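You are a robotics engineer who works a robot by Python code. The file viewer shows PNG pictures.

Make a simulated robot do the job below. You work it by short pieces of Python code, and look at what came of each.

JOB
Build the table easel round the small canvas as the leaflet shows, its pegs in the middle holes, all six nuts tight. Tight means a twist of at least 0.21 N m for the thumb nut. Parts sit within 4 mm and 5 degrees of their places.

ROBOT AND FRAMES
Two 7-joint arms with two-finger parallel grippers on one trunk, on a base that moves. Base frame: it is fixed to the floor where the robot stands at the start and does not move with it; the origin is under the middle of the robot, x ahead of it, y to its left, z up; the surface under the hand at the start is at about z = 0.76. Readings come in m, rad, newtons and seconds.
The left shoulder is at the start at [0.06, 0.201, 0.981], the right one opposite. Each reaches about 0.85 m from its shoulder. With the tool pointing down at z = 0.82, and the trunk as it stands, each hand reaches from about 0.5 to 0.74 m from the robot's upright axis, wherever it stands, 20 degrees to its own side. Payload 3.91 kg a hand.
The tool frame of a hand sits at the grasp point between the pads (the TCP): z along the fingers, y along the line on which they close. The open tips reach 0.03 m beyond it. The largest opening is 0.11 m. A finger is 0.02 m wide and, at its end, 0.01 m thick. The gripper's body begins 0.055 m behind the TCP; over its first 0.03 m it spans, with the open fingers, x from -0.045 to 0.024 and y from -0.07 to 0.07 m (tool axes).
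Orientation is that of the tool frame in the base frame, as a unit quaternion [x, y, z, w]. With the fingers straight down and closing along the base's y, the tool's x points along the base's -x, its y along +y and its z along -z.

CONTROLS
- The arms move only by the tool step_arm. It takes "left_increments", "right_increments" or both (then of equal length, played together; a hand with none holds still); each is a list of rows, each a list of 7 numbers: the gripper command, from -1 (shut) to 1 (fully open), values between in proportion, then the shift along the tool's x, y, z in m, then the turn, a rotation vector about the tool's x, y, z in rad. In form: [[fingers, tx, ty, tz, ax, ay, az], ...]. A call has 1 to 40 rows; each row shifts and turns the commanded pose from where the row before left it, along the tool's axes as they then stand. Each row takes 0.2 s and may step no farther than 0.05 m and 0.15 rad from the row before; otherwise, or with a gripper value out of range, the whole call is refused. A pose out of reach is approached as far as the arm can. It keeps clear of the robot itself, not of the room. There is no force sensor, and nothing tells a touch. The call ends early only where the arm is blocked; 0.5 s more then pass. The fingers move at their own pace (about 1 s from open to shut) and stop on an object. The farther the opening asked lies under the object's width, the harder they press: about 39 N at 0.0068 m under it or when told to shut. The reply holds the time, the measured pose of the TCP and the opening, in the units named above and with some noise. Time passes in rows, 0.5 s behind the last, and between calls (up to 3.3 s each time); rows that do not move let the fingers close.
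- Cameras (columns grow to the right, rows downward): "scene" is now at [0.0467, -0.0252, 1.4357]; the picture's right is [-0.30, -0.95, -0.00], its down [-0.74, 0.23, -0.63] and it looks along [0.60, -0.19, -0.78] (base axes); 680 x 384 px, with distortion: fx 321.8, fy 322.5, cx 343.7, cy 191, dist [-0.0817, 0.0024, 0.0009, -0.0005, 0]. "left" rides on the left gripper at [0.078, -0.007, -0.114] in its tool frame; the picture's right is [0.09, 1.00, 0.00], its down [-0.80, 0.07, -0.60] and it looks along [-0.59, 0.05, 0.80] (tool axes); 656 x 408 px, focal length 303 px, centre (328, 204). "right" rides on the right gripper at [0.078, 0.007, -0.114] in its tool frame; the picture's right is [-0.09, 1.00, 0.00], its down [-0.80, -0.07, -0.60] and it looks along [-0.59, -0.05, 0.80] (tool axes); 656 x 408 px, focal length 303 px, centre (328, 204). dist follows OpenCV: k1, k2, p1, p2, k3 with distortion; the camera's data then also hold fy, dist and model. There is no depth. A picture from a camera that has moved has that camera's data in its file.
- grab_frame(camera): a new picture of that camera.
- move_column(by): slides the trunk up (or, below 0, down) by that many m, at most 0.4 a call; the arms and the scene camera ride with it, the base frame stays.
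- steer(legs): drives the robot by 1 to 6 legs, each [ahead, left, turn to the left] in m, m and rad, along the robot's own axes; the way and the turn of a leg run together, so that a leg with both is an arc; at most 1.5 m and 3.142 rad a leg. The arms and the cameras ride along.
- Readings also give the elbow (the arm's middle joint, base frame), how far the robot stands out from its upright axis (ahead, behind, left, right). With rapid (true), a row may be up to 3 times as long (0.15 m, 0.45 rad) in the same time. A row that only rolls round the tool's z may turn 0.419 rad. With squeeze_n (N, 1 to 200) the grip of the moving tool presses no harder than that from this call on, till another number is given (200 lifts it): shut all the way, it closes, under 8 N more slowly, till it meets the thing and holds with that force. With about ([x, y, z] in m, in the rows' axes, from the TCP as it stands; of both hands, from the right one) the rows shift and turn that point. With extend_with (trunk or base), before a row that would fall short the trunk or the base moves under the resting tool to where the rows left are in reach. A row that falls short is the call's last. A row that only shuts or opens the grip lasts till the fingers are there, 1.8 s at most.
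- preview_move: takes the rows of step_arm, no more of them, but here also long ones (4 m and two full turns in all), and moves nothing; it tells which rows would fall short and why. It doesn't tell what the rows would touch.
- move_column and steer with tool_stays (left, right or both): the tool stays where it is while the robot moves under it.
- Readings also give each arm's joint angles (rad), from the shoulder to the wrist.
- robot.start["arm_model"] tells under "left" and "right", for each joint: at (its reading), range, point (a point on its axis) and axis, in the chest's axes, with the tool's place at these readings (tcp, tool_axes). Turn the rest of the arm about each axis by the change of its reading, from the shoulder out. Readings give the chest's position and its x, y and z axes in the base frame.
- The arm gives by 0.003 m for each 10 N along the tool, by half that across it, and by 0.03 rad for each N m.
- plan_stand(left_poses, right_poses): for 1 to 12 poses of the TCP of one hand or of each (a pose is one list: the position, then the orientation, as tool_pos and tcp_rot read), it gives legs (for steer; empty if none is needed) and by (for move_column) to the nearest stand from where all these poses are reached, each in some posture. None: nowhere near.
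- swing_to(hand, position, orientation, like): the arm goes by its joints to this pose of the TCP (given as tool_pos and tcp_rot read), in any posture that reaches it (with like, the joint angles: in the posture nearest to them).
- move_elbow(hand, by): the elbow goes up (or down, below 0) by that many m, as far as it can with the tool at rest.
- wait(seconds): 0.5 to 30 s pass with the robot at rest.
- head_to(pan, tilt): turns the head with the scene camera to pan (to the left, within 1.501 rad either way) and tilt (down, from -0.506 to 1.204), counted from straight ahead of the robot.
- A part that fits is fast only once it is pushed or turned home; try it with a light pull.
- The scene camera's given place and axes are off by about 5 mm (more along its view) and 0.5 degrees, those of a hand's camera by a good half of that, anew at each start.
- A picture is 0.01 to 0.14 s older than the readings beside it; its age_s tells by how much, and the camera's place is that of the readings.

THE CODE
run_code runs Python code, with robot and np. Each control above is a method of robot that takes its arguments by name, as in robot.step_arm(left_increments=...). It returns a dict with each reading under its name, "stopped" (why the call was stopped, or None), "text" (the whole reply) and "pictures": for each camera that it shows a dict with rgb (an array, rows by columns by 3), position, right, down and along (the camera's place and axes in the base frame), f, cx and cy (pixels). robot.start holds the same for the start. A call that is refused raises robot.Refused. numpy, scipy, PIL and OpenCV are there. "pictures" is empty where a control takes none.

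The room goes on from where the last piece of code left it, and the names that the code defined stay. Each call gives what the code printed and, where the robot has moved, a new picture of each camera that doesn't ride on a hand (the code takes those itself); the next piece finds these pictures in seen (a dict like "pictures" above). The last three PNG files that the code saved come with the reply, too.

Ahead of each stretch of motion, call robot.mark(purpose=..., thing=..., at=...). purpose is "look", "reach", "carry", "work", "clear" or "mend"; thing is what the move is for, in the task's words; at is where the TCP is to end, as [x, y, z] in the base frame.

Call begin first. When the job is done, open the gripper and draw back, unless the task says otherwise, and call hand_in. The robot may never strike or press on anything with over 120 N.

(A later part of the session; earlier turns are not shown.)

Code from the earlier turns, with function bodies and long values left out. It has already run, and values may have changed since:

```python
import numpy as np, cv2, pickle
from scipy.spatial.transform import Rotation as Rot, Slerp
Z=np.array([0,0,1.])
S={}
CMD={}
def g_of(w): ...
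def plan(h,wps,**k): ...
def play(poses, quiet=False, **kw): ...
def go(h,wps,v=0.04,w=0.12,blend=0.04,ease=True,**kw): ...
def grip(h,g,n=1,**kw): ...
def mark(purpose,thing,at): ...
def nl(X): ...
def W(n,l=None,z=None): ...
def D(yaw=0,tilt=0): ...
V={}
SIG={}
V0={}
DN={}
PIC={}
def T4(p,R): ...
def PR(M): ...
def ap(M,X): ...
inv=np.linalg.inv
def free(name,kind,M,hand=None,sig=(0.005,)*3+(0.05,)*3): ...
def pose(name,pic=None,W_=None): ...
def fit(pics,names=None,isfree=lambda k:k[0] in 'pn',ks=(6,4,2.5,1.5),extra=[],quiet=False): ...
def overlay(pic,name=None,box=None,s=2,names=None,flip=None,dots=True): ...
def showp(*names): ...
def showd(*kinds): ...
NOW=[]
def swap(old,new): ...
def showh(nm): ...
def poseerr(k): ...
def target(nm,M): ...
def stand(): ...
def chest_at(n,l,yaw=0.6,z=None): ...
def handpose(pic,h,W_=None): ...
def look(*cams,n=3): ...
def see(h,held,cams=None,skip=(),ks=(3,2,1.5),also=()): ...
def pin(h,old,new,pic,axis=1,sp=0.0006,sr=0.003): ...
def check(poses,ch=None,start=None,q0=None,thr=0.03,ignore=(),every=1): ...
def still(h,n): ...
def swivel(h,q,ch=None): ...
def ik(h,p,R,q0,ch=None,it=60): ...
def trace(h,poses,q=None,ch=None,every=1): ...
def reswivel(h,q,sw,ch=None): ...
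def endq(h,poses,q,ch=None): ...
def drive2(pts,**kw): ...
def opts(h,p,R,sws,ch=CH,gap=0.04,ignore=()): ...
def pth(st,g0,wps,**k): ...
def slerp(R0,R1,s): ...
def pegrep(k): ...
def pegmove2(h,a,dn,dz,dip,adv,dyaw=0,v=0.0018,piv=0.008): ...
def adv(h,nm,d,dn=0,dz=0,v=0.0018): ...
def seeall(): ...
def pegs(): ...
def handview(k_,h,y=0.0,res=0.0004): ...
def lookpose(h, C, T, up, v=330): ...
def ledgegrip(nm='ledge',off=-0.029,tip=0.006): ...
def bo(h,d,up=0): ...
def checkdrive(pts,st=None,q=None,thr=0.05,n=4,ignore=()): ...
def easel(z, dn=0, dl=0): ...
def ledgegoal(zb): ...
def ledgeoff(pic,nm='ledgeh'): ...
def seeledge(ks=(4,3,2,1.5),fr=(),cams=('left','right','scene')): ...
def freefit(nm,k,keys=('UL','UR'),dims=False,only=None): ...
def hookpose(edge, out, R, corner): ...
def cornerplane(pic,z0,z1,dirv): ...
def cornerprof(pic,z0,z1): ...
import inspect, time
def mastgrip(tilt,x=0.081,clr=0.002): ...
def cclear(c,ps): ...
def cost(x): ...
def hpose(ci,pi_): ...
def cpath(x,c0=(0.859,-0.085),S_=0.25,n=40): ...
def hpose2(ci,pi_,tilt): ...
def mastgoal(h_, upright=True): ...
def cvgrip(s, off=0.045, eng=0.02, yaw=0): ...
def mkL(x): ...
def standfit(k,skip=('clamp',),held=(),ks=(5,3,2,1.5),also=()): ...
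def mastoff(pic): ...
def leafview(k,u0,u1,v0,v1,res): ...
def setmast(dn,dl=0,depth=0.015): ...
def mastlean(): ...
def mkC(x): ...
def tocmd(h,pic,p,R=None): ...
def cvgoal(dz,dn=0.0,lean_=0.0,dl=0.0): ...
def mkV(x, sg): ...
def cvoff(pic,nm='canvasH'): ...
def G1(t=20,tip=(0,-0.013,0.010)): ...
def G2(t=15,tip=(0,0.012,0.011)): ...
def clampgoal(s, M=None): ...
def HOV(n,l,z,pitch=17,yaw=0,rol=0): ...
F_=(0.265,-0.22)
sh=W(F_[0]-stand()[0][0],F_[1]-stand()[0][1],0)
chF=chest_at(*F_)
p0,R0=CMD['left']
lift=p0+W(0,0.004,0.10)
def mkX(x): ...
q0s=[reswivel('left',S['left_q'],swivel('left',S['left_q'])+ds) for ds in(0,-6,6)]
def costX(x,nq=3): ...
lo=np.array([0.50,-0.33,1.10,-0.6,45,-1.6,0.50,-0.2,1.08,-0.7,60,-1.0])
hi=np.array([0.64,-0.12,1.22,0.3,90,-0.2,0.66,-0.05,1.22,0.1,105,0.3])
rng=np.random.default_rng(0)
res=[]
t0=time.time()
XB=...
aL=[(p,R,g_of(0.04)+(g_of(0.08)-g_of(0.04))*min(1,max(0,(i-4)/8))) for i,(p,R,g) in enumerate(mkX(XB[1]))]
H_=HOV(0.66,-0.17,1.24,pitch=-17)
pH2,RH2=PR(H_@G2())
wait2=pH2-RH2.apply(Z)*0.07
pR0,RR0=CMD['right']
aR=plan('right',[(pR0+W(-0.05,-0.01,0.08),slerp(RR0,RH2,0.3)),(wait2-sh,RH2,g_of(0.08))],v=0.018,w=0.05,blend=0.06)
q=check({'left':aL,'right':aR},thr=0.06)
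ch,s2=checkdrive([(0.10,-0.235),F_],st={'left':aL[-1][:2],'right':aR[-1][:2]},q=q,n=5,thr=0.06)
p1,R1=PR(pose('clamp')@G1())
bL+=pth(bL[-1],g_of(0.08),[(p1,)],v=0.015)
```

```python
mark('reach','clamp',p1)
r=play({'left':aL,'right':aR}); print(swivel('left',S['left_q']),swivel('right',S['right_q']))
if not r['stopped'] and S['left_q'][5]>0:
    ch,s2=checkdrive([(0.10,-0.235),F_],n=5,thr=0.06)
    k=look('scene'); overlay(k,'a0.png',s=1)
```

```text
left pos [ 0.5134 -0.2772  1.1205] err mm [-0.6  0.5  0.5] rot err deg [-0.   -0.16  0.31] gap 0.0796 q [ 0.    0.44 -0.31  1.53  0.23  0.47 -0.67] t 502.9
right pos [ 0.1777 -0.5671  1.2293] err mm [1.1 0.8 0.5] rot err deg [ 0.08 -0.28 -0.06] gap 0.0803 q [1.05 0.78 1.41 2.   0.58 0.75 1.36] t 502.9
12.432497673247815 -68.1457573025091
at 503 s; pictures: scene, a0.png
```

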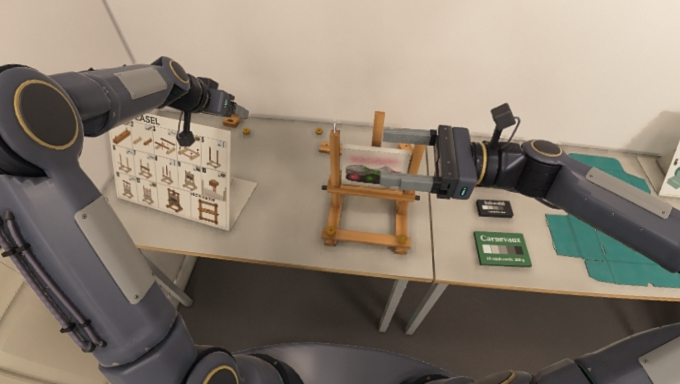

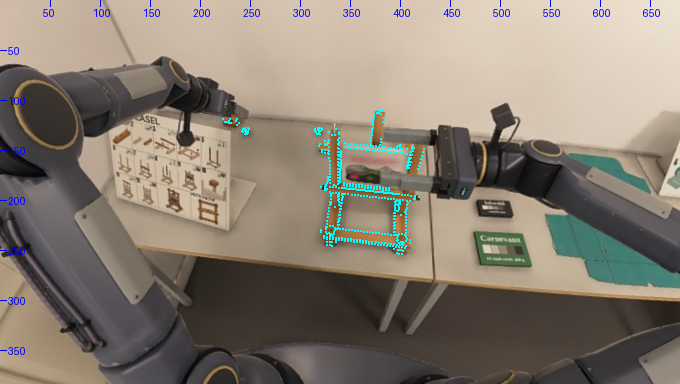

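```python
r=drive2([(0.10,-0.232),F_])
if not r['stopped']:
    bL=plan('left',[(p1-R1.apply(Z)*0.05+Z*0.01,R1)],v=0.04,blend=0.06); check({'left':bL},thr=0.05)
    play({'left':bL})
    k=look('left','scene','right'); standfit(k,skip=(),also=['clamp']); showp('clamp'); overlay(k[0],'a0.png'); overlay(k[1],'a1.png'); overlay(k[2],'a2.png',s=1,flip=False)
```

```text
stand [ 0.2634 -0.2159] 1.019060685426016 z 1.1316 L [0.8652 0.1341 1.1186] R [ 0.659  -0.2591  1.2305] t 506.0
rows 9 ik err 0.0002 {'left': ([0.13, 1.07, -0.35, 1.22, 0.25, 0.46, -0.63], [0.61, 0.08, 1.27])}
   l.finger-clamp 49@8
left pos [ 0.8779 -0.2     0.854 ] err mm [0.2 1.1 0.9] rot err deg [-0.18 -0.03 -0.16] gap 0.0796 q [ 0.15  1.06 -0.32  1.23  0.21  0.46 -0.62] t 508.2
left140 237 med|r| 0.26; scene140 487 med|r| 0.27; 
left140 237 med|r| 0.24; scene140 487 med|r| 0.26; 
stand corr [ 0.1 -0.5 -0.6 -0.3  0.1 -0.9]
clamp [0.9297 0.1298 0.7579] ypr [-96.91   0.     0.  ] sd [0.3 0.3 6.2]
at 508 s; pictures: scene, a0.png, a1.png, a2.png
```

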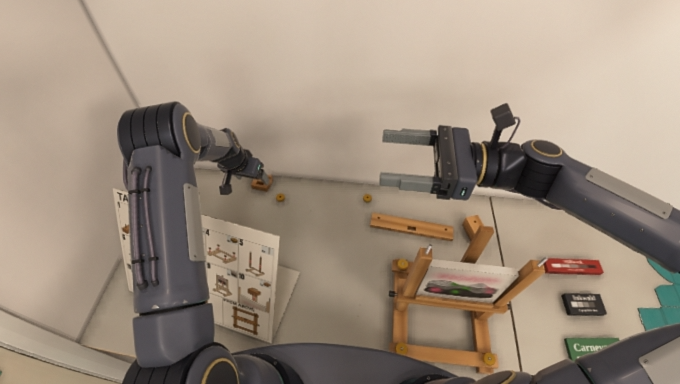

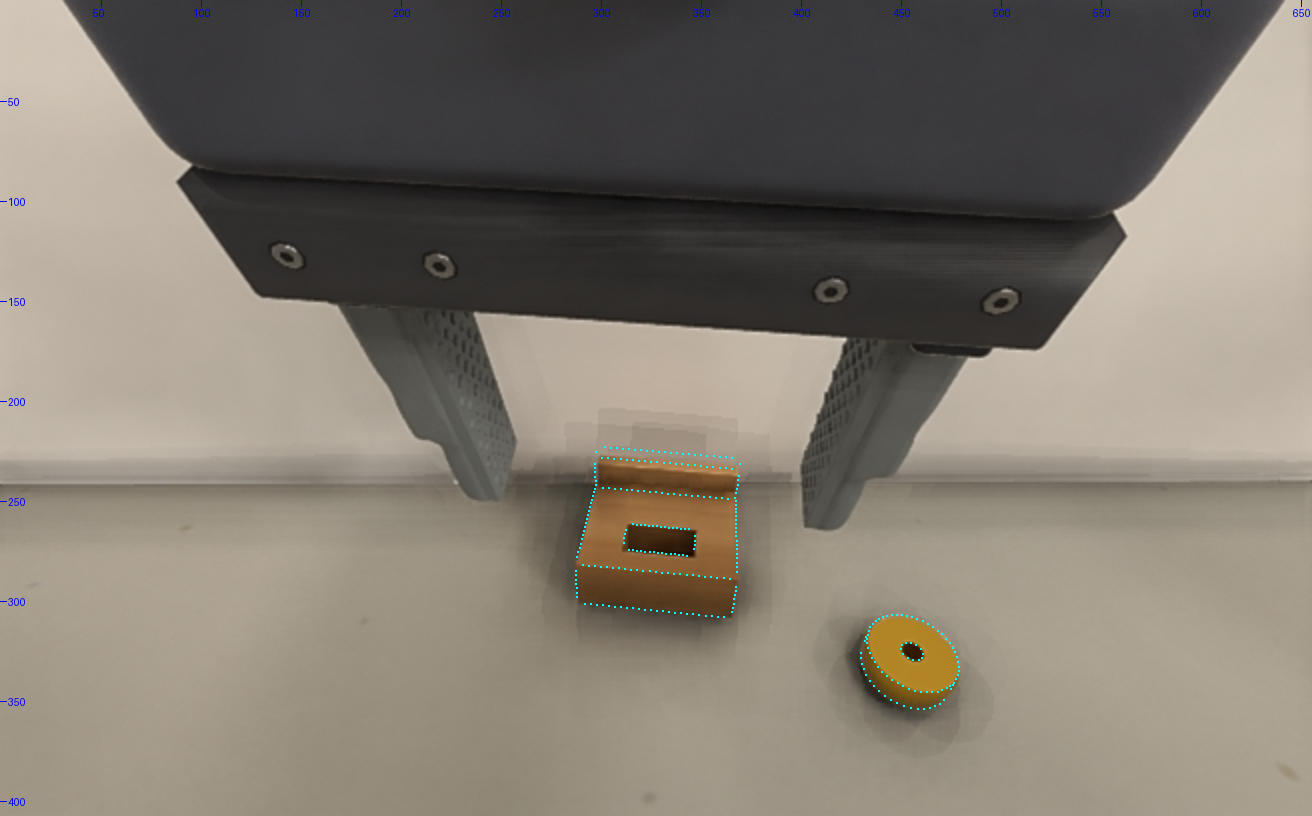

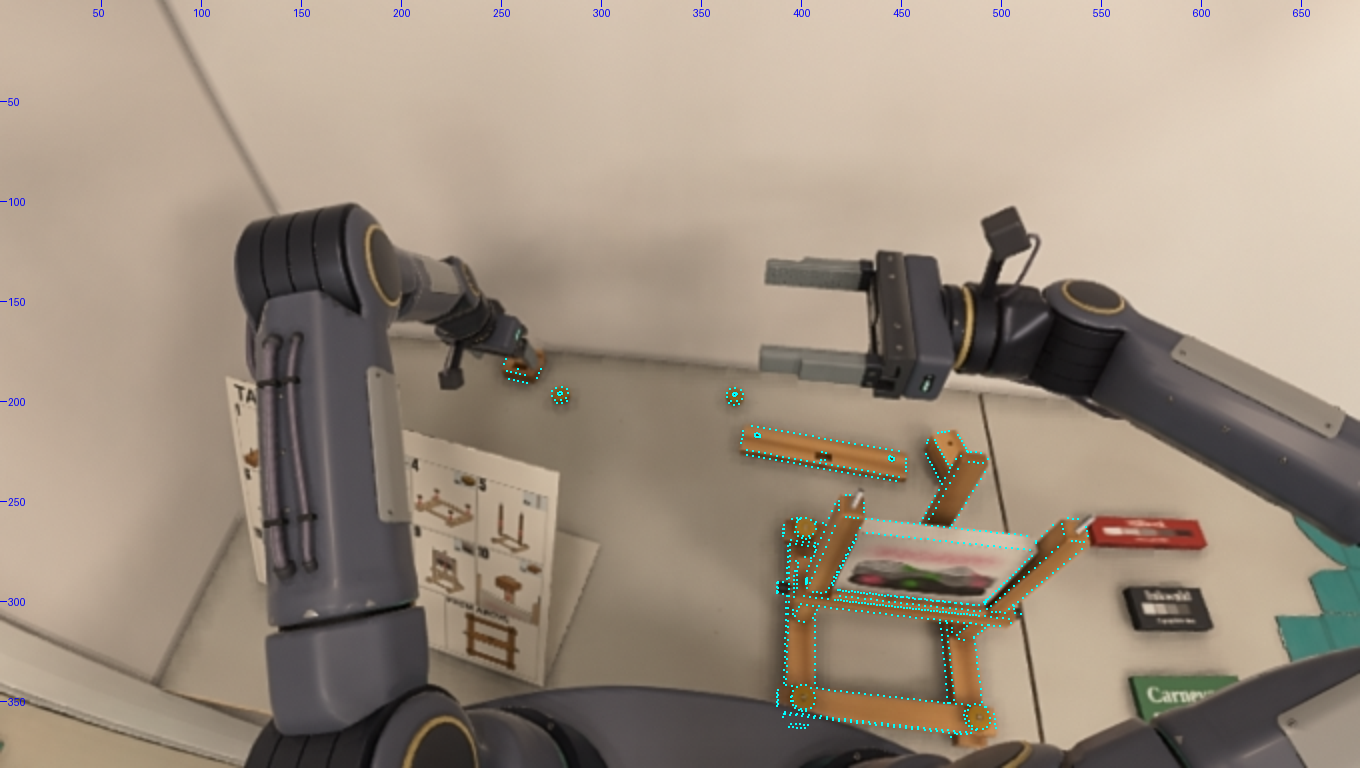

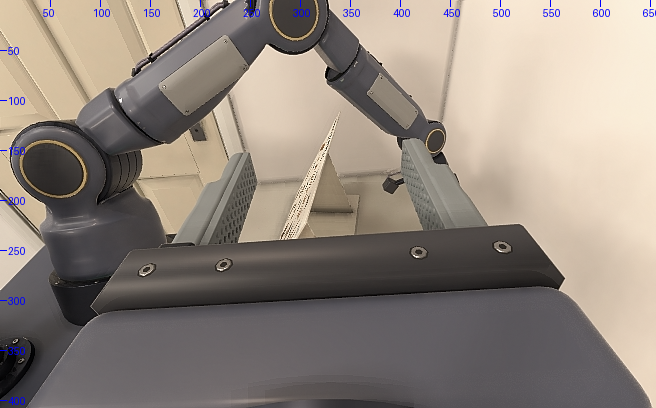

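```python
K140=k
V['d:clamp'][DN['clamp'].index('lh')]=0.010; V0['d:clamp']=V['d:clamp'].copy(); SIG['d:clamp'][:]=0.001
fit([k[0],'left104','left108'],names=['clamp'],isfree=lambda q:q in('p:clamp','d:clamp'),ks=(2.5,2,1.5)); showd('clamp'); showp('clamp')
overlay(k[0],'a0.png',box=(270,210,390,320),s=7)
p1,R1=PR(pose('clamp')@G1()); pc,Rc=tocmd('left',k[0],p1,R1); poseerr(k[0])
bL=plan('left',[(pc-R1.apply(Z)*0.025,Rc),(pc,)],v=0.016,blend=0.016); check({'left':bL},thr=0.03)
play({'left':bL},quiet=True)
k=see('left',None,cams=('left',),ks=(4,2.5,1.5)); print('hand in clamp',((inv(pose('clamp'))@handpose(k[0],'left'))[:3,3]-G1()[:3,3])*1000); overlay(k[0],'a1.png',s=1)
```

```text
left140 179 med|r| 0.20; left104 109 med|r| 0.25; left108 54 med|r| 0.11; 
clamp L=54.0 W=47.7 H=19.0 lw=6.0 lh=9.7 sy=-9.2 sl=25.0 sw=12.8
clamp [0.9317 0.1298 0.7579] ypr [-96.77   0.     0.  ] sd [0.2 0.1 4.7]
left140 | -cam [ 0.11 -1.77 -0.22] [-0.04  0.01 -0.06] | -read [-1.54  0.84 -0.08] [0.08 0.11 0.05] | -cmd [-1.71  1.94  0.81] [-0.08  0.02 -0.11] sd [0.53 0.53 0.55]
rows 5 ik err 0.0002 {'left': ([0.18, 1.24, -0.31, 1.05, 0.22, 0.45, -0.6], [0.63, 0.09, 1.21])}
   l-table 5@4; l.finger-clamp 11@4; l.finger-nut5 13@4
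left141 309 med|r| 0.39; 
left141 | -cam [ 0.5  -0.15 -0.52] [-0.03 -0.02 -0.03] | -read [0.55 0.88 0.11] [ 0.04 -0.02  0.09] | -cmd [-0.37  2.18  0.99] [-0.19 -0.09 -0.1 ] sd [0.11 0.07 0.15]
hand in clamp [-0.397   1.3035  0.1788]
at 510 s; pictures: scene, a0.png, a1.png
```

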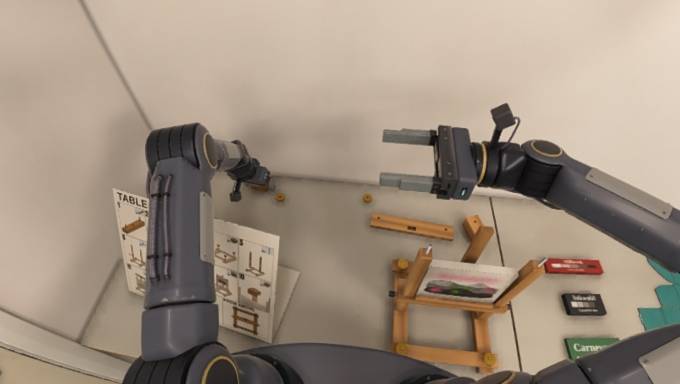

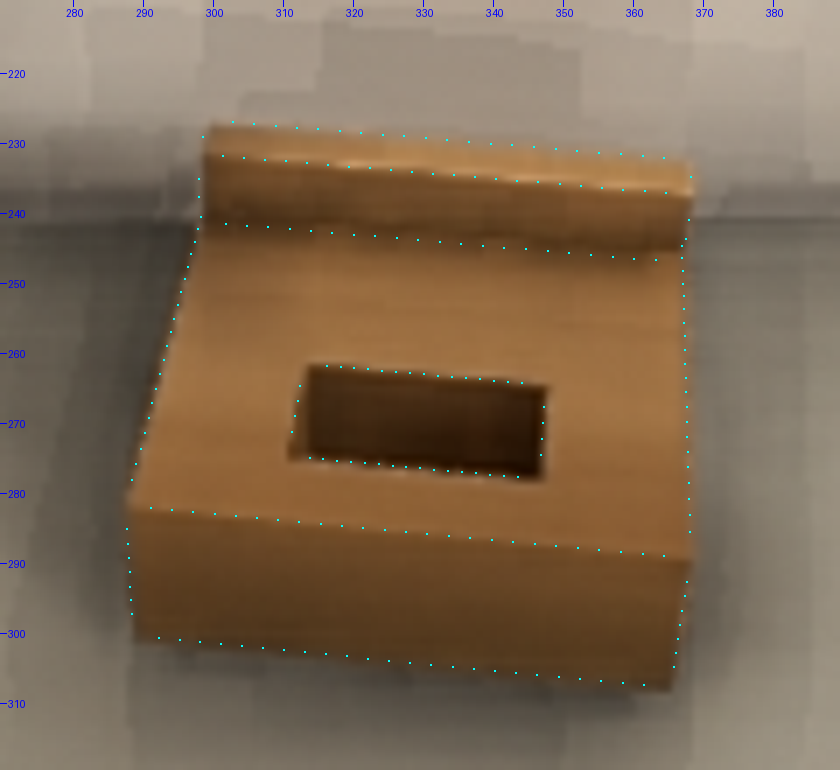

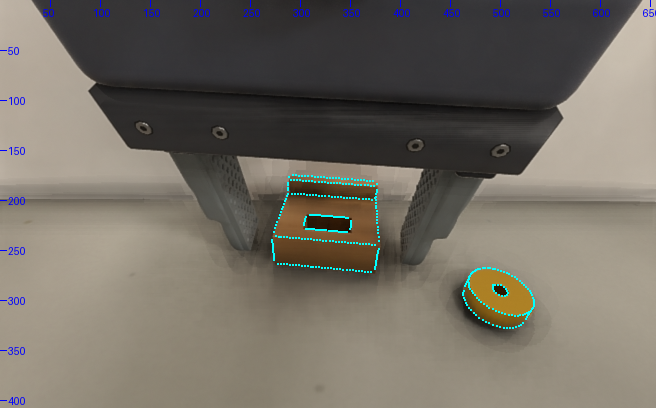

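```python
K141=k; SIG['d:clamp'][:]=0.002
fit([K140[0],k[0],'left104','left108'],names=['clamp','nut5'],isfree=lambda q:q in('p:clamp','d:clamp') or q[0]=='n' and q[-3:] in('140','141'),ks=(2,1.5,1.5)); showd('clamp'); showp('clamp')
grip('left',-1)
k=look('left'); pin('left','clamp','clampL',k,axis=0); PIC[k]['parts']=list(NOW)
fit([k],names=['clampL'],isfree=lambda q:q=='p:clampL',ks=(3,2,1.5)); showh('clampL'); overlay(k,'a0.png',box=(250,150,410,290),s=5)
p0,R0=CMD['left']; pH1,RH1=target('clampL',H_)
aL=plan('left',[(p0+W(-0.01,0,0.05),),(W(0.80,0.06,1.10),slerp(R0,RH1,0.45)),(pH1+W(0.02,0.04,-0.01),slerp(R0,RH1,0.95)),(pH1,RH1)],v=0.04,w=0.13,blend=0.07)
check({'left':aL},thr=0.06); trace('left',aL,None,None,3);
```

```text
left140 252 med|r| 0.19; left141 311 med|r| 0.24; left104 140 med|r| 0.21; left108 72 med|r| 0.15; 
clamp L=53.9 W=48.5 H=19.5 lw=5.8 lh=8.8 sy=-9.6 sl=24.9 sw=12.9
clamp [0.9318 0.1297 0.7579] ypr [-96.79   0.     0.  ] sd [0.2 0.1 2.9]
left pos [ 0.8938 -0.2122  0.7971] err mm [-1.  -0.1  1.8] rot err deg [-0.26 -0.11 -0.32] gap 0.0528 q [ 0.19  1.24 -0.3   1.06  0.22  0.44 -0.61] t 510.9
pin clampL [-6.52  1.57 44.21] turn [0.09 0.   0.05]
left142 180 med|r| 0.20; 
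clampL in hand [-7.67 -0.01 43.98] axes [[-0.0001, -1.0, -0.0003], [-0.9384, 0.0, 0.3455], [-0.3455, 0.0003, -0.9384]] moved [ 0.01  0.99  0.62  0.16 -0.32  0.01] sd [0.08 0.32 0.22 2.6  1.87 1.83]
rows 22 ik err 0.0001 {'left': ([-0.14, 0.27, -0.29, 1.91, 1.21, 1.5, 0.96], [0.41, 0.09, 1.44])}
   clampL-table 9@0; l-table 16@0; clampL-backwall 21@0; l.finger-nut5 30@0; l-backwall 39@0; clampL-nut5 42@0; clampL-other arm 54@21
  0 [ 0.18  1.21 -0.31  1.08  0.21  0.45 -0.59] 3 0.0001 [0.63 0.09 1.22]
  3 [ 0.08  1.01 -0.37  1.17  0.24  0.74 -0.45] 2 0.0000 [0.6  0.08 1.29]
  6 [ 0.04  0.87 -0.4   1.12  0.31  1.19 -0.2 ] 2 0.0000 [0.58 0.08 1.33]
  9 [ 0.04  0.77 -0.39  1.06  0.42  1.56  0.07] 4 0.0000 [0.55 0.08 1.36]
  12 [ 0.03  0.68 -0.37  1.17  0.59  1.72  0.35] 6 0.0000 [0.53 0.09 1.38]
  15 [-0.    0.55 -0.35  1.39  0.8   1.74  0.61] 9 0.0000 [0.49 0.09 1.4 ]
  18 [-0.05  0.39 -0.33  1.67  1.03  1.66  0.85] 13 0.0000 [0.45 0.09 1.43]
  21 [-0.14  0.27 -0.29  1.91  1.21  1.5   0.96] 17 0.0000 [0.41 0.09 1.44]
at 511 s; pictures: scene, a0.png
```

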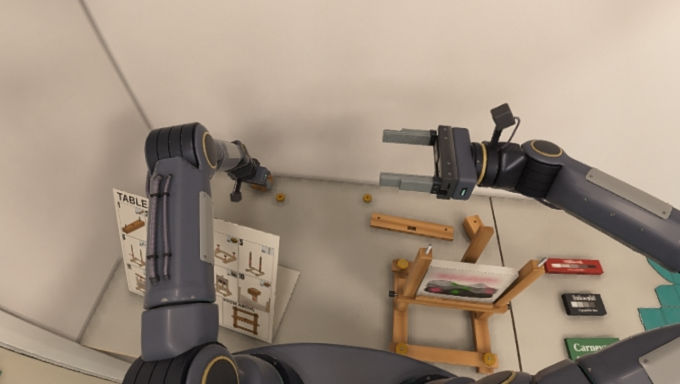

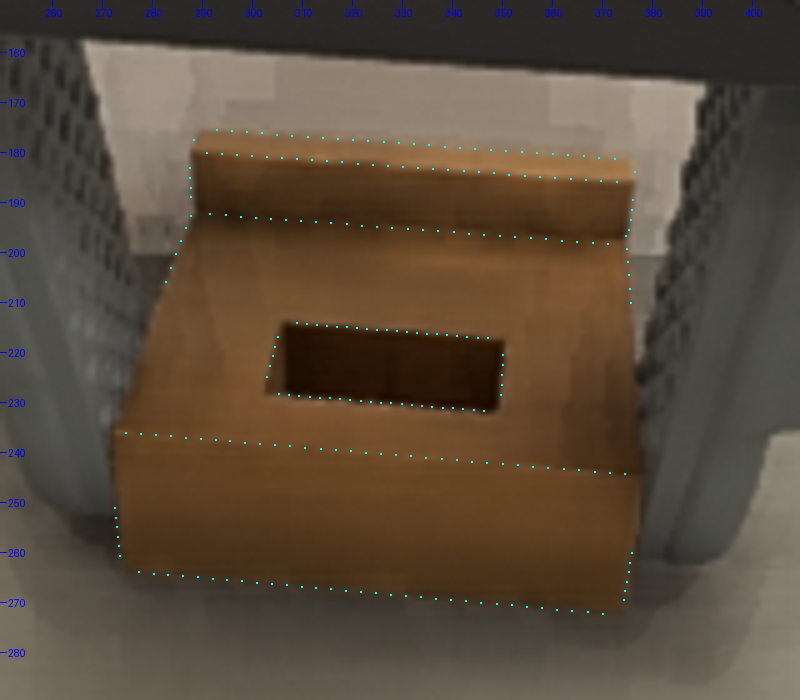

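```python
mark('carry','clamp (to the other hand, to turn it over)',pH1)
play({'left':aL})
k=look('left','right','scene'); K143=k
fit(k,names=['clampL'],isfree=lambda q:q in('n:'+k[1],'n:'+k[2]),ks=(6,4,2.5,1.5))
print('right hand in clamp',(inv(pose('clampL',k[1]))@handpose(k[1],'right')).round(4)); poseerr(k[1])
overlay(k[0],'a0.png',s=2,flip=False); overlay(k[1],'a1.png',s=2,flip=False)
```

```text
left pos [ 0.5664 -0.3598  1.2499] err mm [-1.3 -0.2 -0.2] rot err deg [ 0.11 -0.04 -0.23] gap 0.0528 q [-0.14  0.26 -0.28  1.91  1.21  1.51  0.96] t 515.8
left143 186 med|r| 0.35; right143 118 med|r| 0.21; scene143 59 med|r| 0.19; 
right hand in clamp [[-0.0004  1.     -0.0052 -0.0006]
 [-0.9666 -0.0017 -0.2563  0.037 ]
 [-0.2563  0.0049  0.9666 -0.084 ]
 [ 0.      0.      0.      1.    ]]
right143 | -cam [-0.82 -1.44  0.66] [ 0.    0.   -0.03] | -read [-1.74 -1.82  1.5 ] [-0.1   0.11 -0.01] | -cmd [-2.71 -2.1  -0.4 ] [-0.15  0.04  0.06] sd [0.18 0.15 0.45]
at 516 s; pictures: scene, a0.png, a1.png
```

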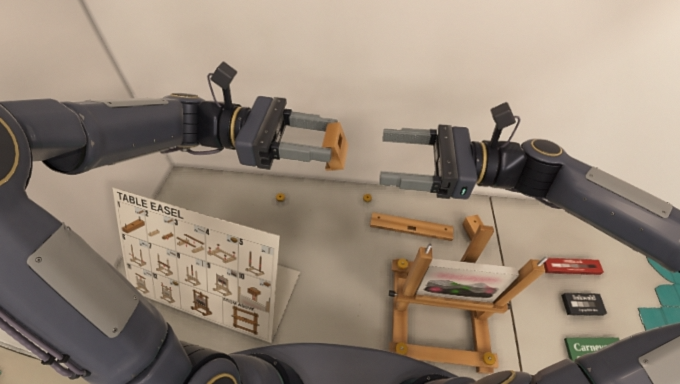

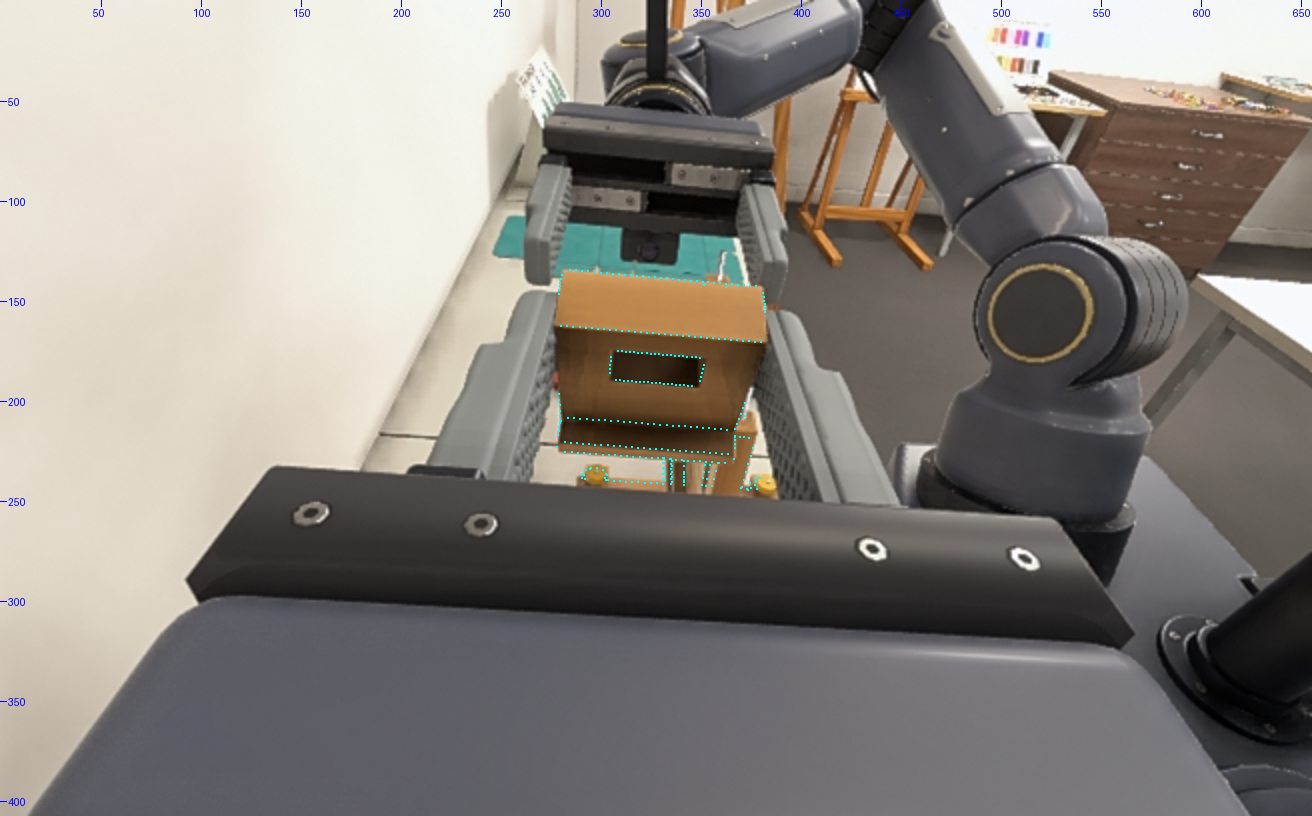

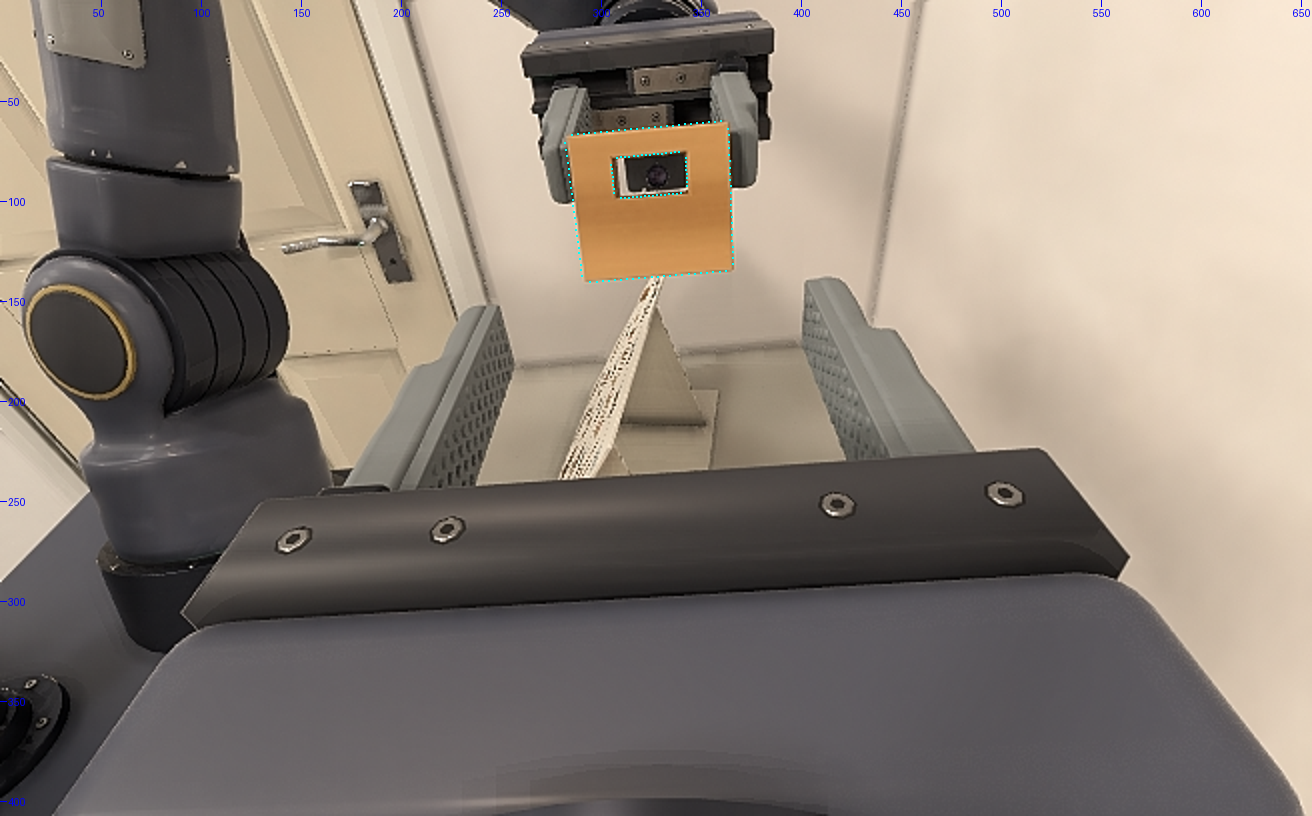

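```python
G2M=G2(15,(0,0.0135,0.0115)); p2,R2=PR(pose('clampL',k[1])@G2M); pc,Rc=tocmd('right',k[1],p2,R2)
mark('reach','clamp',p2)
go('right',[(pc-R2.apply(Z)*0.03,Rc),(pc,)],v=0.018,blend=0.018,quiet=True)
k=look('left','right','scene'); fit(k[1:2],names=['clampL'],isfree=lambda q:q=='n:'+k[1],ks=(6,4,2.5,1.5))
X=inv(pose('clampL',k[1]))@handpose(k[1],'right'); print('tip in clamp',ap(X,[0,0,0.03])*1000,np.degrees(Rot.from_matrix((inv(G2M)@X)[:3,:3]).as_rotvec()))
overlay(k[1],'a1.png',s=1,flip=False); overlay(k[2],'a2.png',box=(260,90,420,210),s=6,dots=False)
```

```text
right144 117 med|r| 0.43; 
tip in clamp [-1.2144 14.8542 10.8164] [-0.1234 -0.1467 -0.0366]
at 518 s; pictures: scene, a1.png, a2.png
```

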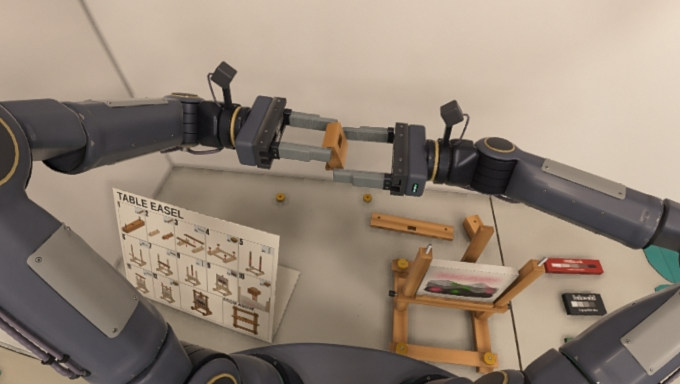

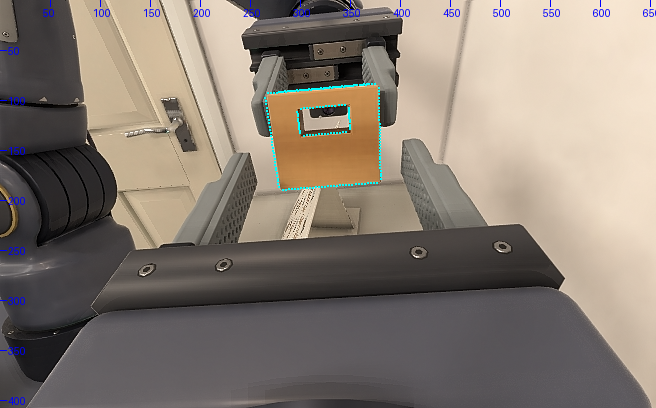

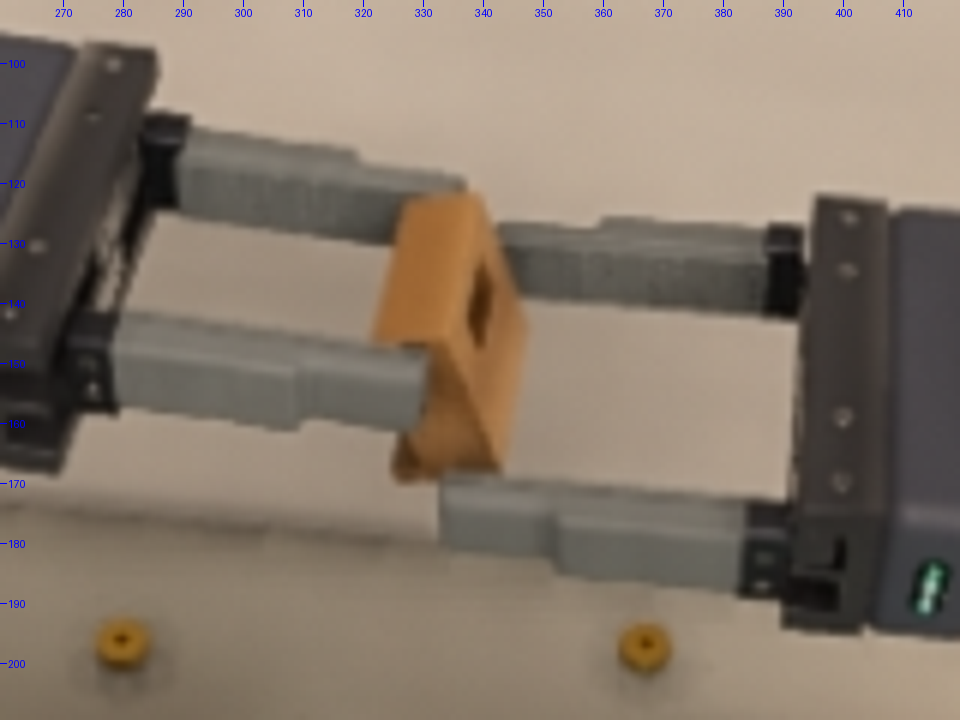

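```python
grip('right',-1)
k=look('right','left'); fit(k[:1],names=['clampL'],isfree=lambda q:q=='n:'+k[0],ks=(4,2.5,1.5))
M=inv(handpose(k[0],'right'))@pose('clampL',k[0]); M[1,3]=0; free('clampR','clamp',M,hand='right',sig=[0.0002,0.001,0.001,0.01,0.003,0.003]); swap('clampL','clampR'); showh('clampR')
pL0,RL0=CMD['left']; pR0,RR0=CMD['right']
pO,RO=lookpose('left',W(0.64,-0.09,1.27),W(0.605,-0.4287,1.06),1,v=285); print(nl(pO),nl(RO.apply(Z)))
aL=[(pL0,RL0,g_of(0.08))]*2; aL+=pth(aL[-1],g_of(0.08),[(pL0-RL0.apply(Z)*0.025,)],v=0.012,blend=0.01); aL+=[aL[-1]]*4; aL+=pth(aL[-1],g_of(0.08),[(pO,RO)],v=0.012,w=0.04,blend=0.03)
pg,Rg=target('clampR',clampgoal(0.015)); print(nl(pg),nl(Rg.apply(Z)))
aR=still('right',4)+plan('right',[(pR0-RR0.apply(Z)*0.03,),(W(0.62,-0.33,1.21),slerp(RR0,Rg,0.5)),(pg+Z*0.03,slerp(RR0,Rg,0.95)),(pg,Rg)],v=0.03,w=0.13,blend=0.05)
check({'left':aL,'right':aR},thr=0.06); trace('right',aR,None,None,3);
```

```text
right pos [ 0.5438 -0.4194  1.2255] err mm [-0.3  0.  -0.7] rot err deg [ 0.1   0.11 -0.04] gap 0.0528 q [0.82 0.84 1.36 2.02 0.64 0.53 1.32] t 519.6
right145 95 med|r| 0.27; 
clampR in hand [16.82  0.   22.32] axes [[0.0035, 1.0, 0.0027], [-0.9666, 0.0041, -0.2562], [-0.2562, -0.0017, 0.9666]] moved [0. 0. 0. 0. 0. 0.] sd [0.]
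[ 0.6229 -0.1871  1.173 ] [-0.1012 -0.9789 -0.1775]
[ 0.5981 -0.4287  1.1642] [ 0.1547 -0.0018 -0.988 ]
rows 23 ik err 0.1975 {'left': ([-0.22, 0.38, -0.24, 2.05, 1.18, 1.32, 0.78], [0.44, 0.07, 1.44]), 'right': ([2.22, 0.15, 2.54, 2.05, -0.49, 1.22, 2.97], [0.3, -0.57, 1.43])}
   arms 5@0; clampR-other arm 13@0; clampR-mastE 15@22; r.finger-mastE 30@22
  0 [0.81 0.84 1.35 2.01 0.63 0.54 1.32] -70 0.0000 [ 0.5  -0.66  1.28]
  3 [0.81 0.84 1.35 2.01 0.63 0.54 1.32] -70 0.0000 [ 0.5  -0.66  1.28]
  6 [1.01 0.69 1.41 2.07 0.67 0.6  1.41] -64 0.0000 [ 0.44 -0.67  1.31]
  9 [1.45 0.31 1.68 2.17 0.78 0.64 1.65] -45 0.0002 [ 0.34 -0.62  1.4 ]
  12 [2.18 0.27 2.4  2.18 0.38 0.66 2.3 ] -41 0.0001 [ 0.28 -0.6   1.41]
  15 [ 2.22  0.33  2.54  2.13 -0.16  0.83  2.97] -46 0.0115 [ 0.26 -0.61  1.4 ]
  18 [ 2.22  0.29  2.54  2.06 -0.37  1.09  2.97] -43 0.1110 [ 0.27 -0.6   1.41]
  21 [ 2.22  0.17  2.54  2.04 -0.48  1.23  2.97] -36 0.1882 [ 0.29 -0.57  1.43]
  22 [ 2.22  0.15  2.54  2.05 -0.49  1.22  2.97] -34 0.1975 [ 0.3  -0.57  1.43]
at 520 s; pictures: scene
```

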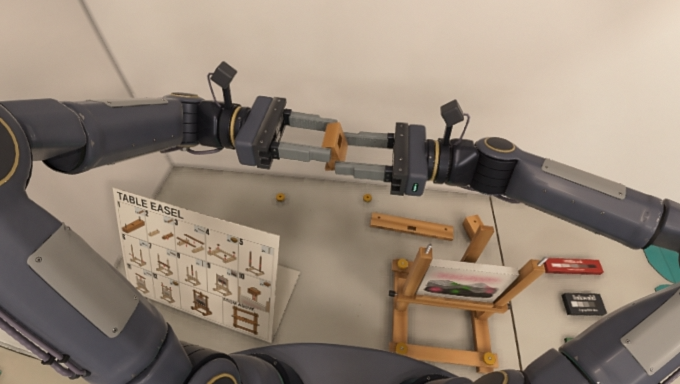

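```python
def mkR(x):
    Rm=Rot.from_rotvec(x[3:6])*slerp(RR0,Rg,x[6])
    return plan('right',[(pR0-RR0.apply(Z)*0.025,),(W(x[0],x[1],x[2]),Rm),(pg+Z*0.025,slerp(Rm,Rg,0.92)),(pg,Rg)],v=0.03,w=0.13,blend=0.05)
q0s=[reswivel('right',S['right_q'],swivel('right',S['right_q'])+ds) for ds in(0,-6,6)]
def costR(x):
    a=mkR(x); c=len(a)*0.1
    for q0 in q0s:
        qq,em,mx=endq('right',a,q0); c+=(qq[5]>0)*4+max(0,mx-0.25)*3+em*100+abs(swivel('right',qq)+60)*0.02
        if c>9: return c+10
    return c
lo=np.array([0.62,-0.42,1.19,-0.8,-0.8,-1.0,0.05]); hi=np.array([0.76,-0.25,1.27,0.8,0.8,0.3,0.6])
rng=np.random.default_rng(0); res=[]; t0=time.time()
while time.time()-t0<35:
    x=rng.uniform(lo,hi); res.append((costR(x),x))
res.sort(key=lambda r:r[0]); print(len(res),[round(r[0],2) for r in res[:8]]); XB=res[0]
t0=time.time()
while time.time()-t0<25:
    x=np.clip(XB[1]+rng.normal(size=7)*(hi-lo)*0.1,lo,hi); c=costR(x)
    if c<XB[0]: XB=(c,x)
print(XB[0],XB[1].round(2)); aR=still('right',4)+mkR(XB[1]); trace('right',aR,None,None,2); check({'left':aL,'right':aR},thr=0.06);
```

```text
157 [np.float64(3.14), np.float64(3.16), np.float64(3.2), np.float64(3.27), np.float64(3.31), np.float64(3.32), np.float64(3.33), np.float64(3.47)]
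2.5731890780990363 [ 0.64 -0.42  1.26 -0.42 -0.71 -0.67  0.58]
  0 [0.81 0.84 1.35 2.01 0.63 0.54 1.32] -70 0.0000 [ 0.5  -0.66  1.28]
  2 [0.81 0.84 1.35 2.01 0.63 0.54 1.32] -70 0.0000 [ 0.5  -0.66  1.28]
  4 [0.84 0.83 1.36 2.01 0.63 0.56 1.33] -69 0.0002 [ 0.49 -0.67  1.28]
  6 [1.06 0.77 1.49 2.12 0.7  0.46 1.3 ] -69 0.0000 [ 0.44 -0.69  1.29]
  8 [1.31 0.74 1.73 2.27 0.81 0.21 1.27] -71 0.0000 [ 0.39 -0.71  1.29]
  10 [ 1.51  0.76  1.97  2.39  0.88 -0.07  1.3 ] -74 0.0000 [ 0.34 -0.72  1.28]
  12 [ 1.65  0.76  2.19  2.48  0.92 -0.36  1.37] -76 0.0000 [ 0.31 -0.72  1.28]
  14 [ 1.76  0.71  2.38  2.53  0.98 -0.63  1.46] -73 0.0000 [ 0.29 -0.71  1.3 ]
  16 [ 1.84  0.63  2.53  2.56  1.06 -0.9   1.54] -65 0.0000 [ 0.28 -0.69  1.32]
  18 [ 1.67  0.66  2.54  2.51  1.3  -1.18  1.4 ] -69 0.0002 [ 0.31 -0.7   1.31]
  20 [ 1.59  0.67  2.54  2.4   1.62 -1.29  1.22] -73 0.0002 [ 0.32 -0.7   1.31]
  22 [ 1.57  0.63  2.49  2.28  1.87 -1.36  1.1 ] -72 0.0000 [ 0.33 -0.69  1.32]
  24 [ 1.53  0.57  2.38  2.16  2.09 -1.43  0.99] -69 0.0000 [ 0.34 -0.68  1.34]
  26 [ 1.47  0.5   2.2   2.07  2.28 -1.49  0.89] -65 0.0000 [ 0.34 -0.67  1.36]
  28 [ 1.4   0.46  2.02  2.05  2.36 -1.47  0.83] -60 0.0000 [ 0.35 -0.66  1.37]
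rows 29 ik err 0.0002 {'left': ([-0.22, 0.38, -0.24, 2.05, 1.18, 1.32, 0.78], [0.44, 0.07, 1.44]), 'right': ([1.4, 0.46, 2.02, 2.05, 2.36, -1.47, 0.83], [0.35, -0.66, 1.37])}
   arms 5@0; clampR-other arm 13@0; clampR-mastE 15@28; r.finger-mastE 30@28
at 520 s; pictures: none, as the robot has not moved
```

```python
def runq(h,a,q,ch=None):
    o=[]; em=0
    for p,R,g in a: q,e=ik(h,p,R,q,ch); o.append(q); em=max(em,e)
    return np.array(o),em
def costR(x):
    a=mkR(x); c=len(a)*0.1
    for q0 in q0s:
        Q_,em=runq('right',a,q0); qq=Q_[-1]; mx=np.abs(np.diff(Q_,axis=0)).max()
        c+=(qq[5]>0)*4+max(0,mx-0.25)*3+em*100+abs(swivel('right',qq)+60)*0.01+max(0,Q_[:,2].max()-2.15)*2+max(0,Q_[:,3].max()-2.3)*3+max(0,Q_[:,4].max()-2.5)*3
        if c>9: return c+10
    return c
lo=np.array([0.64,-0.45,1.17,-0.8,-0.9,-1.0,0.05]); hi=np.array([0.80,-0.25,1.30,0.8,0.5,0.3,0.7])
rng=np.random.default_rng(1); res=[]; t0=time.time()
while time.time()-t0<35:
    x=rng.uniform(lo,hi); res.append((costR(x),x))
res.sort(key=lambda r:r[0]); print(len(res),[round(r[0],2) for r in res[:8]]); XB=res[0]
t0=time.time()
while time.time()-t0<35:
    x=np.clip(XB[1]+rng.normal(size=7)*(hi-lo)*0.1,lo,hi); c=costR(x)
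    if c<XB[0]: XB=(c,x)
print(XB[0],XB[1].round(2)); aR=still('right',4)+mkR(XB[1]); trace('right',aR,None,None,2); check({'left':aL,'right':aR},thr=0.06);
```

```text
190 [np.float64(3.23), np.float64(3.25), np.float64(3.38), np.float64(3.48), np.float64(3.72), np.float64(3.9), np.float64(3.91), np.float64(4.0)]
2.798391558893847 [ 0.77 -0.28  1.19  0.18 -0.28 -0.74  0.64]
  0 [0.81 0.84 1.35 2.01 0.63 0.54 1.32] -70 0.0000 [ 0.5  -0.66  1.28]
  2 [0.81 0.84 1.35 2.01 0.63 0.54 1.32] -70 0.0000 [ 0.5  -0.66  1.28]
  4 [0.84 0.83 1.35 2.01 0.63 0.56 1.33] -69 0.0002 [ 0.49 -0.67  1.28]
  6 [0.96 0.79 1.4  2.07 0.71 0.47 1.35] -68 0.0000 [ 0.47 -0.68  1.29]
  8 [1.02 0.78 1.48 2.14 0.84 0.21 1.39] -69 0.0000 [ 0.45 -0.68  1.29]
  10 [ 1.03  0.8   1.57  2.2   0.95 -0.09  1.45] -72 0.0000 [ 0.45 -0.69  1.28]
  12 [ 0.98  0.8   1.62  2.21  1.01 -0.39  1.58] -73 0.0000 [ 0.46 -0.68  1.28]
  14 [ 0.89  0.75  1.6   2.18  1.08 -0.64  1.74] -70 0.0000 [ 0.47 -0.66  1.3 ]
  16 [ 0.75  0.68  1.52  2.11  1.21 -0.83  1.85] -65 0.0000 [ 0.48 -0.64  1.33]
  18 [ 0.66  0.63  1.47  2.03  1.41 -0.98  1.83] -62 0.0000 [ 0.48 -0.62  1.35]
  20 [ 0.89  0.55  1.67  2.04  1.78 -1.04  1.51] -61 0.0000 [ 0.44 -0.64  1.36]
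  22 [ 1.09  0.56  1.89  2.03  2.03 -1.24  1.24] -66 0.0000 [ 0.41 -0.66  1.35]
  24 [ 1.23  0.6   2.05  2.02  2.18 -1.48  1.07] -72 0.0000 [ 0.39 -0.68  1.33]
  26 [ 1.27  0.62  2.05  2.04  2.25 -1.62  0.97] -73 0.0000 [ 0.39 -0.68  1.33]
  27 [ 1.25  0.62  2.02  2.05  2.25 -1.61  0.96] -72 0.0002 [ 0.39 -0.68  1.33]
rows 28 ik err 0.0002 {'left': ([-0.22, 0.38, -0.24, 2.05, 1.18, 1.32, 0.78], [0.44, 0.07, 1.44]), 'right': ([1.25, 0.62, 2.02, 2.05, 2.25, -1.61, 0.96], [0.39, -0.68, 1.33])}
   arms 5@0; clampR-other arm 13@0; clampR-mastE 15@27; r.finger-mastE 30@27
at 520 s; pictures: none, as the robot has not moved
```

```python
mark('carry','clamp',pg)
grip('left',g_of(0.08),quiet=True); print(S['left_gap'],S['right_gap'])
aL=plan('left',[(pL0-RL0.apply(Z)*0.03,)],v=0.012,blend=0.01); aL+=[aL[-1]]*5; aL+=pth(aL[-1],g_of(0.08),[(pO,RO)],v=0.01,w=0.03,blend=0.03)
aR=still('right',1)+mkR(XB[1]); check({'left':aL,'right':aR},thr=0.06)
play({'left':aL,'right':aR}); print(swivel('right',S['right_q']))
k=look('right','left','scene'); K146=k
overlay(k[0],'a0.png',s=2); overlay(k[1],'a1.png',s=2,flip=False)
```

```text
0.0797 0.0528
rows 25 ik err 0.0002 {'left': ([-0.22, 0.38, -0.24, 2.05, 1.18, 1.32, 0.78], [0.44, 0.07, 1.44]), 'right': ([1.25, 0.62, 2.02, 2.05, 2.25, -1.61, 0.96], [0.39, -0.68, 1.33])}
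   arms 10@0; clampR-other arm 13@0; clampR-mastE 15@24; r.finger-mastE 30@24
left pos [ 0.5106 -0.402   1.1733] err mm [-0.4  0.4  0.3] rot err deg [-0.17 -0.15  0.27] gap 0.0797 q [-0.24  0.37 -0.26  2.07  1.19  1.33  0.76] t 526.0
right pos [ 0.3972 -0.6208  1.1634] err mm [-2.1 -2.7 -0.8] rot err deg [-0.08  0.14  0.04] gap 0.0528 q [ 1.24  0.64  2.02  2.06  2.24 -1.63  0.98] t 526.0
-73.83587833538446
at 526 s; pictures: scene, a0.png, a1.png
```

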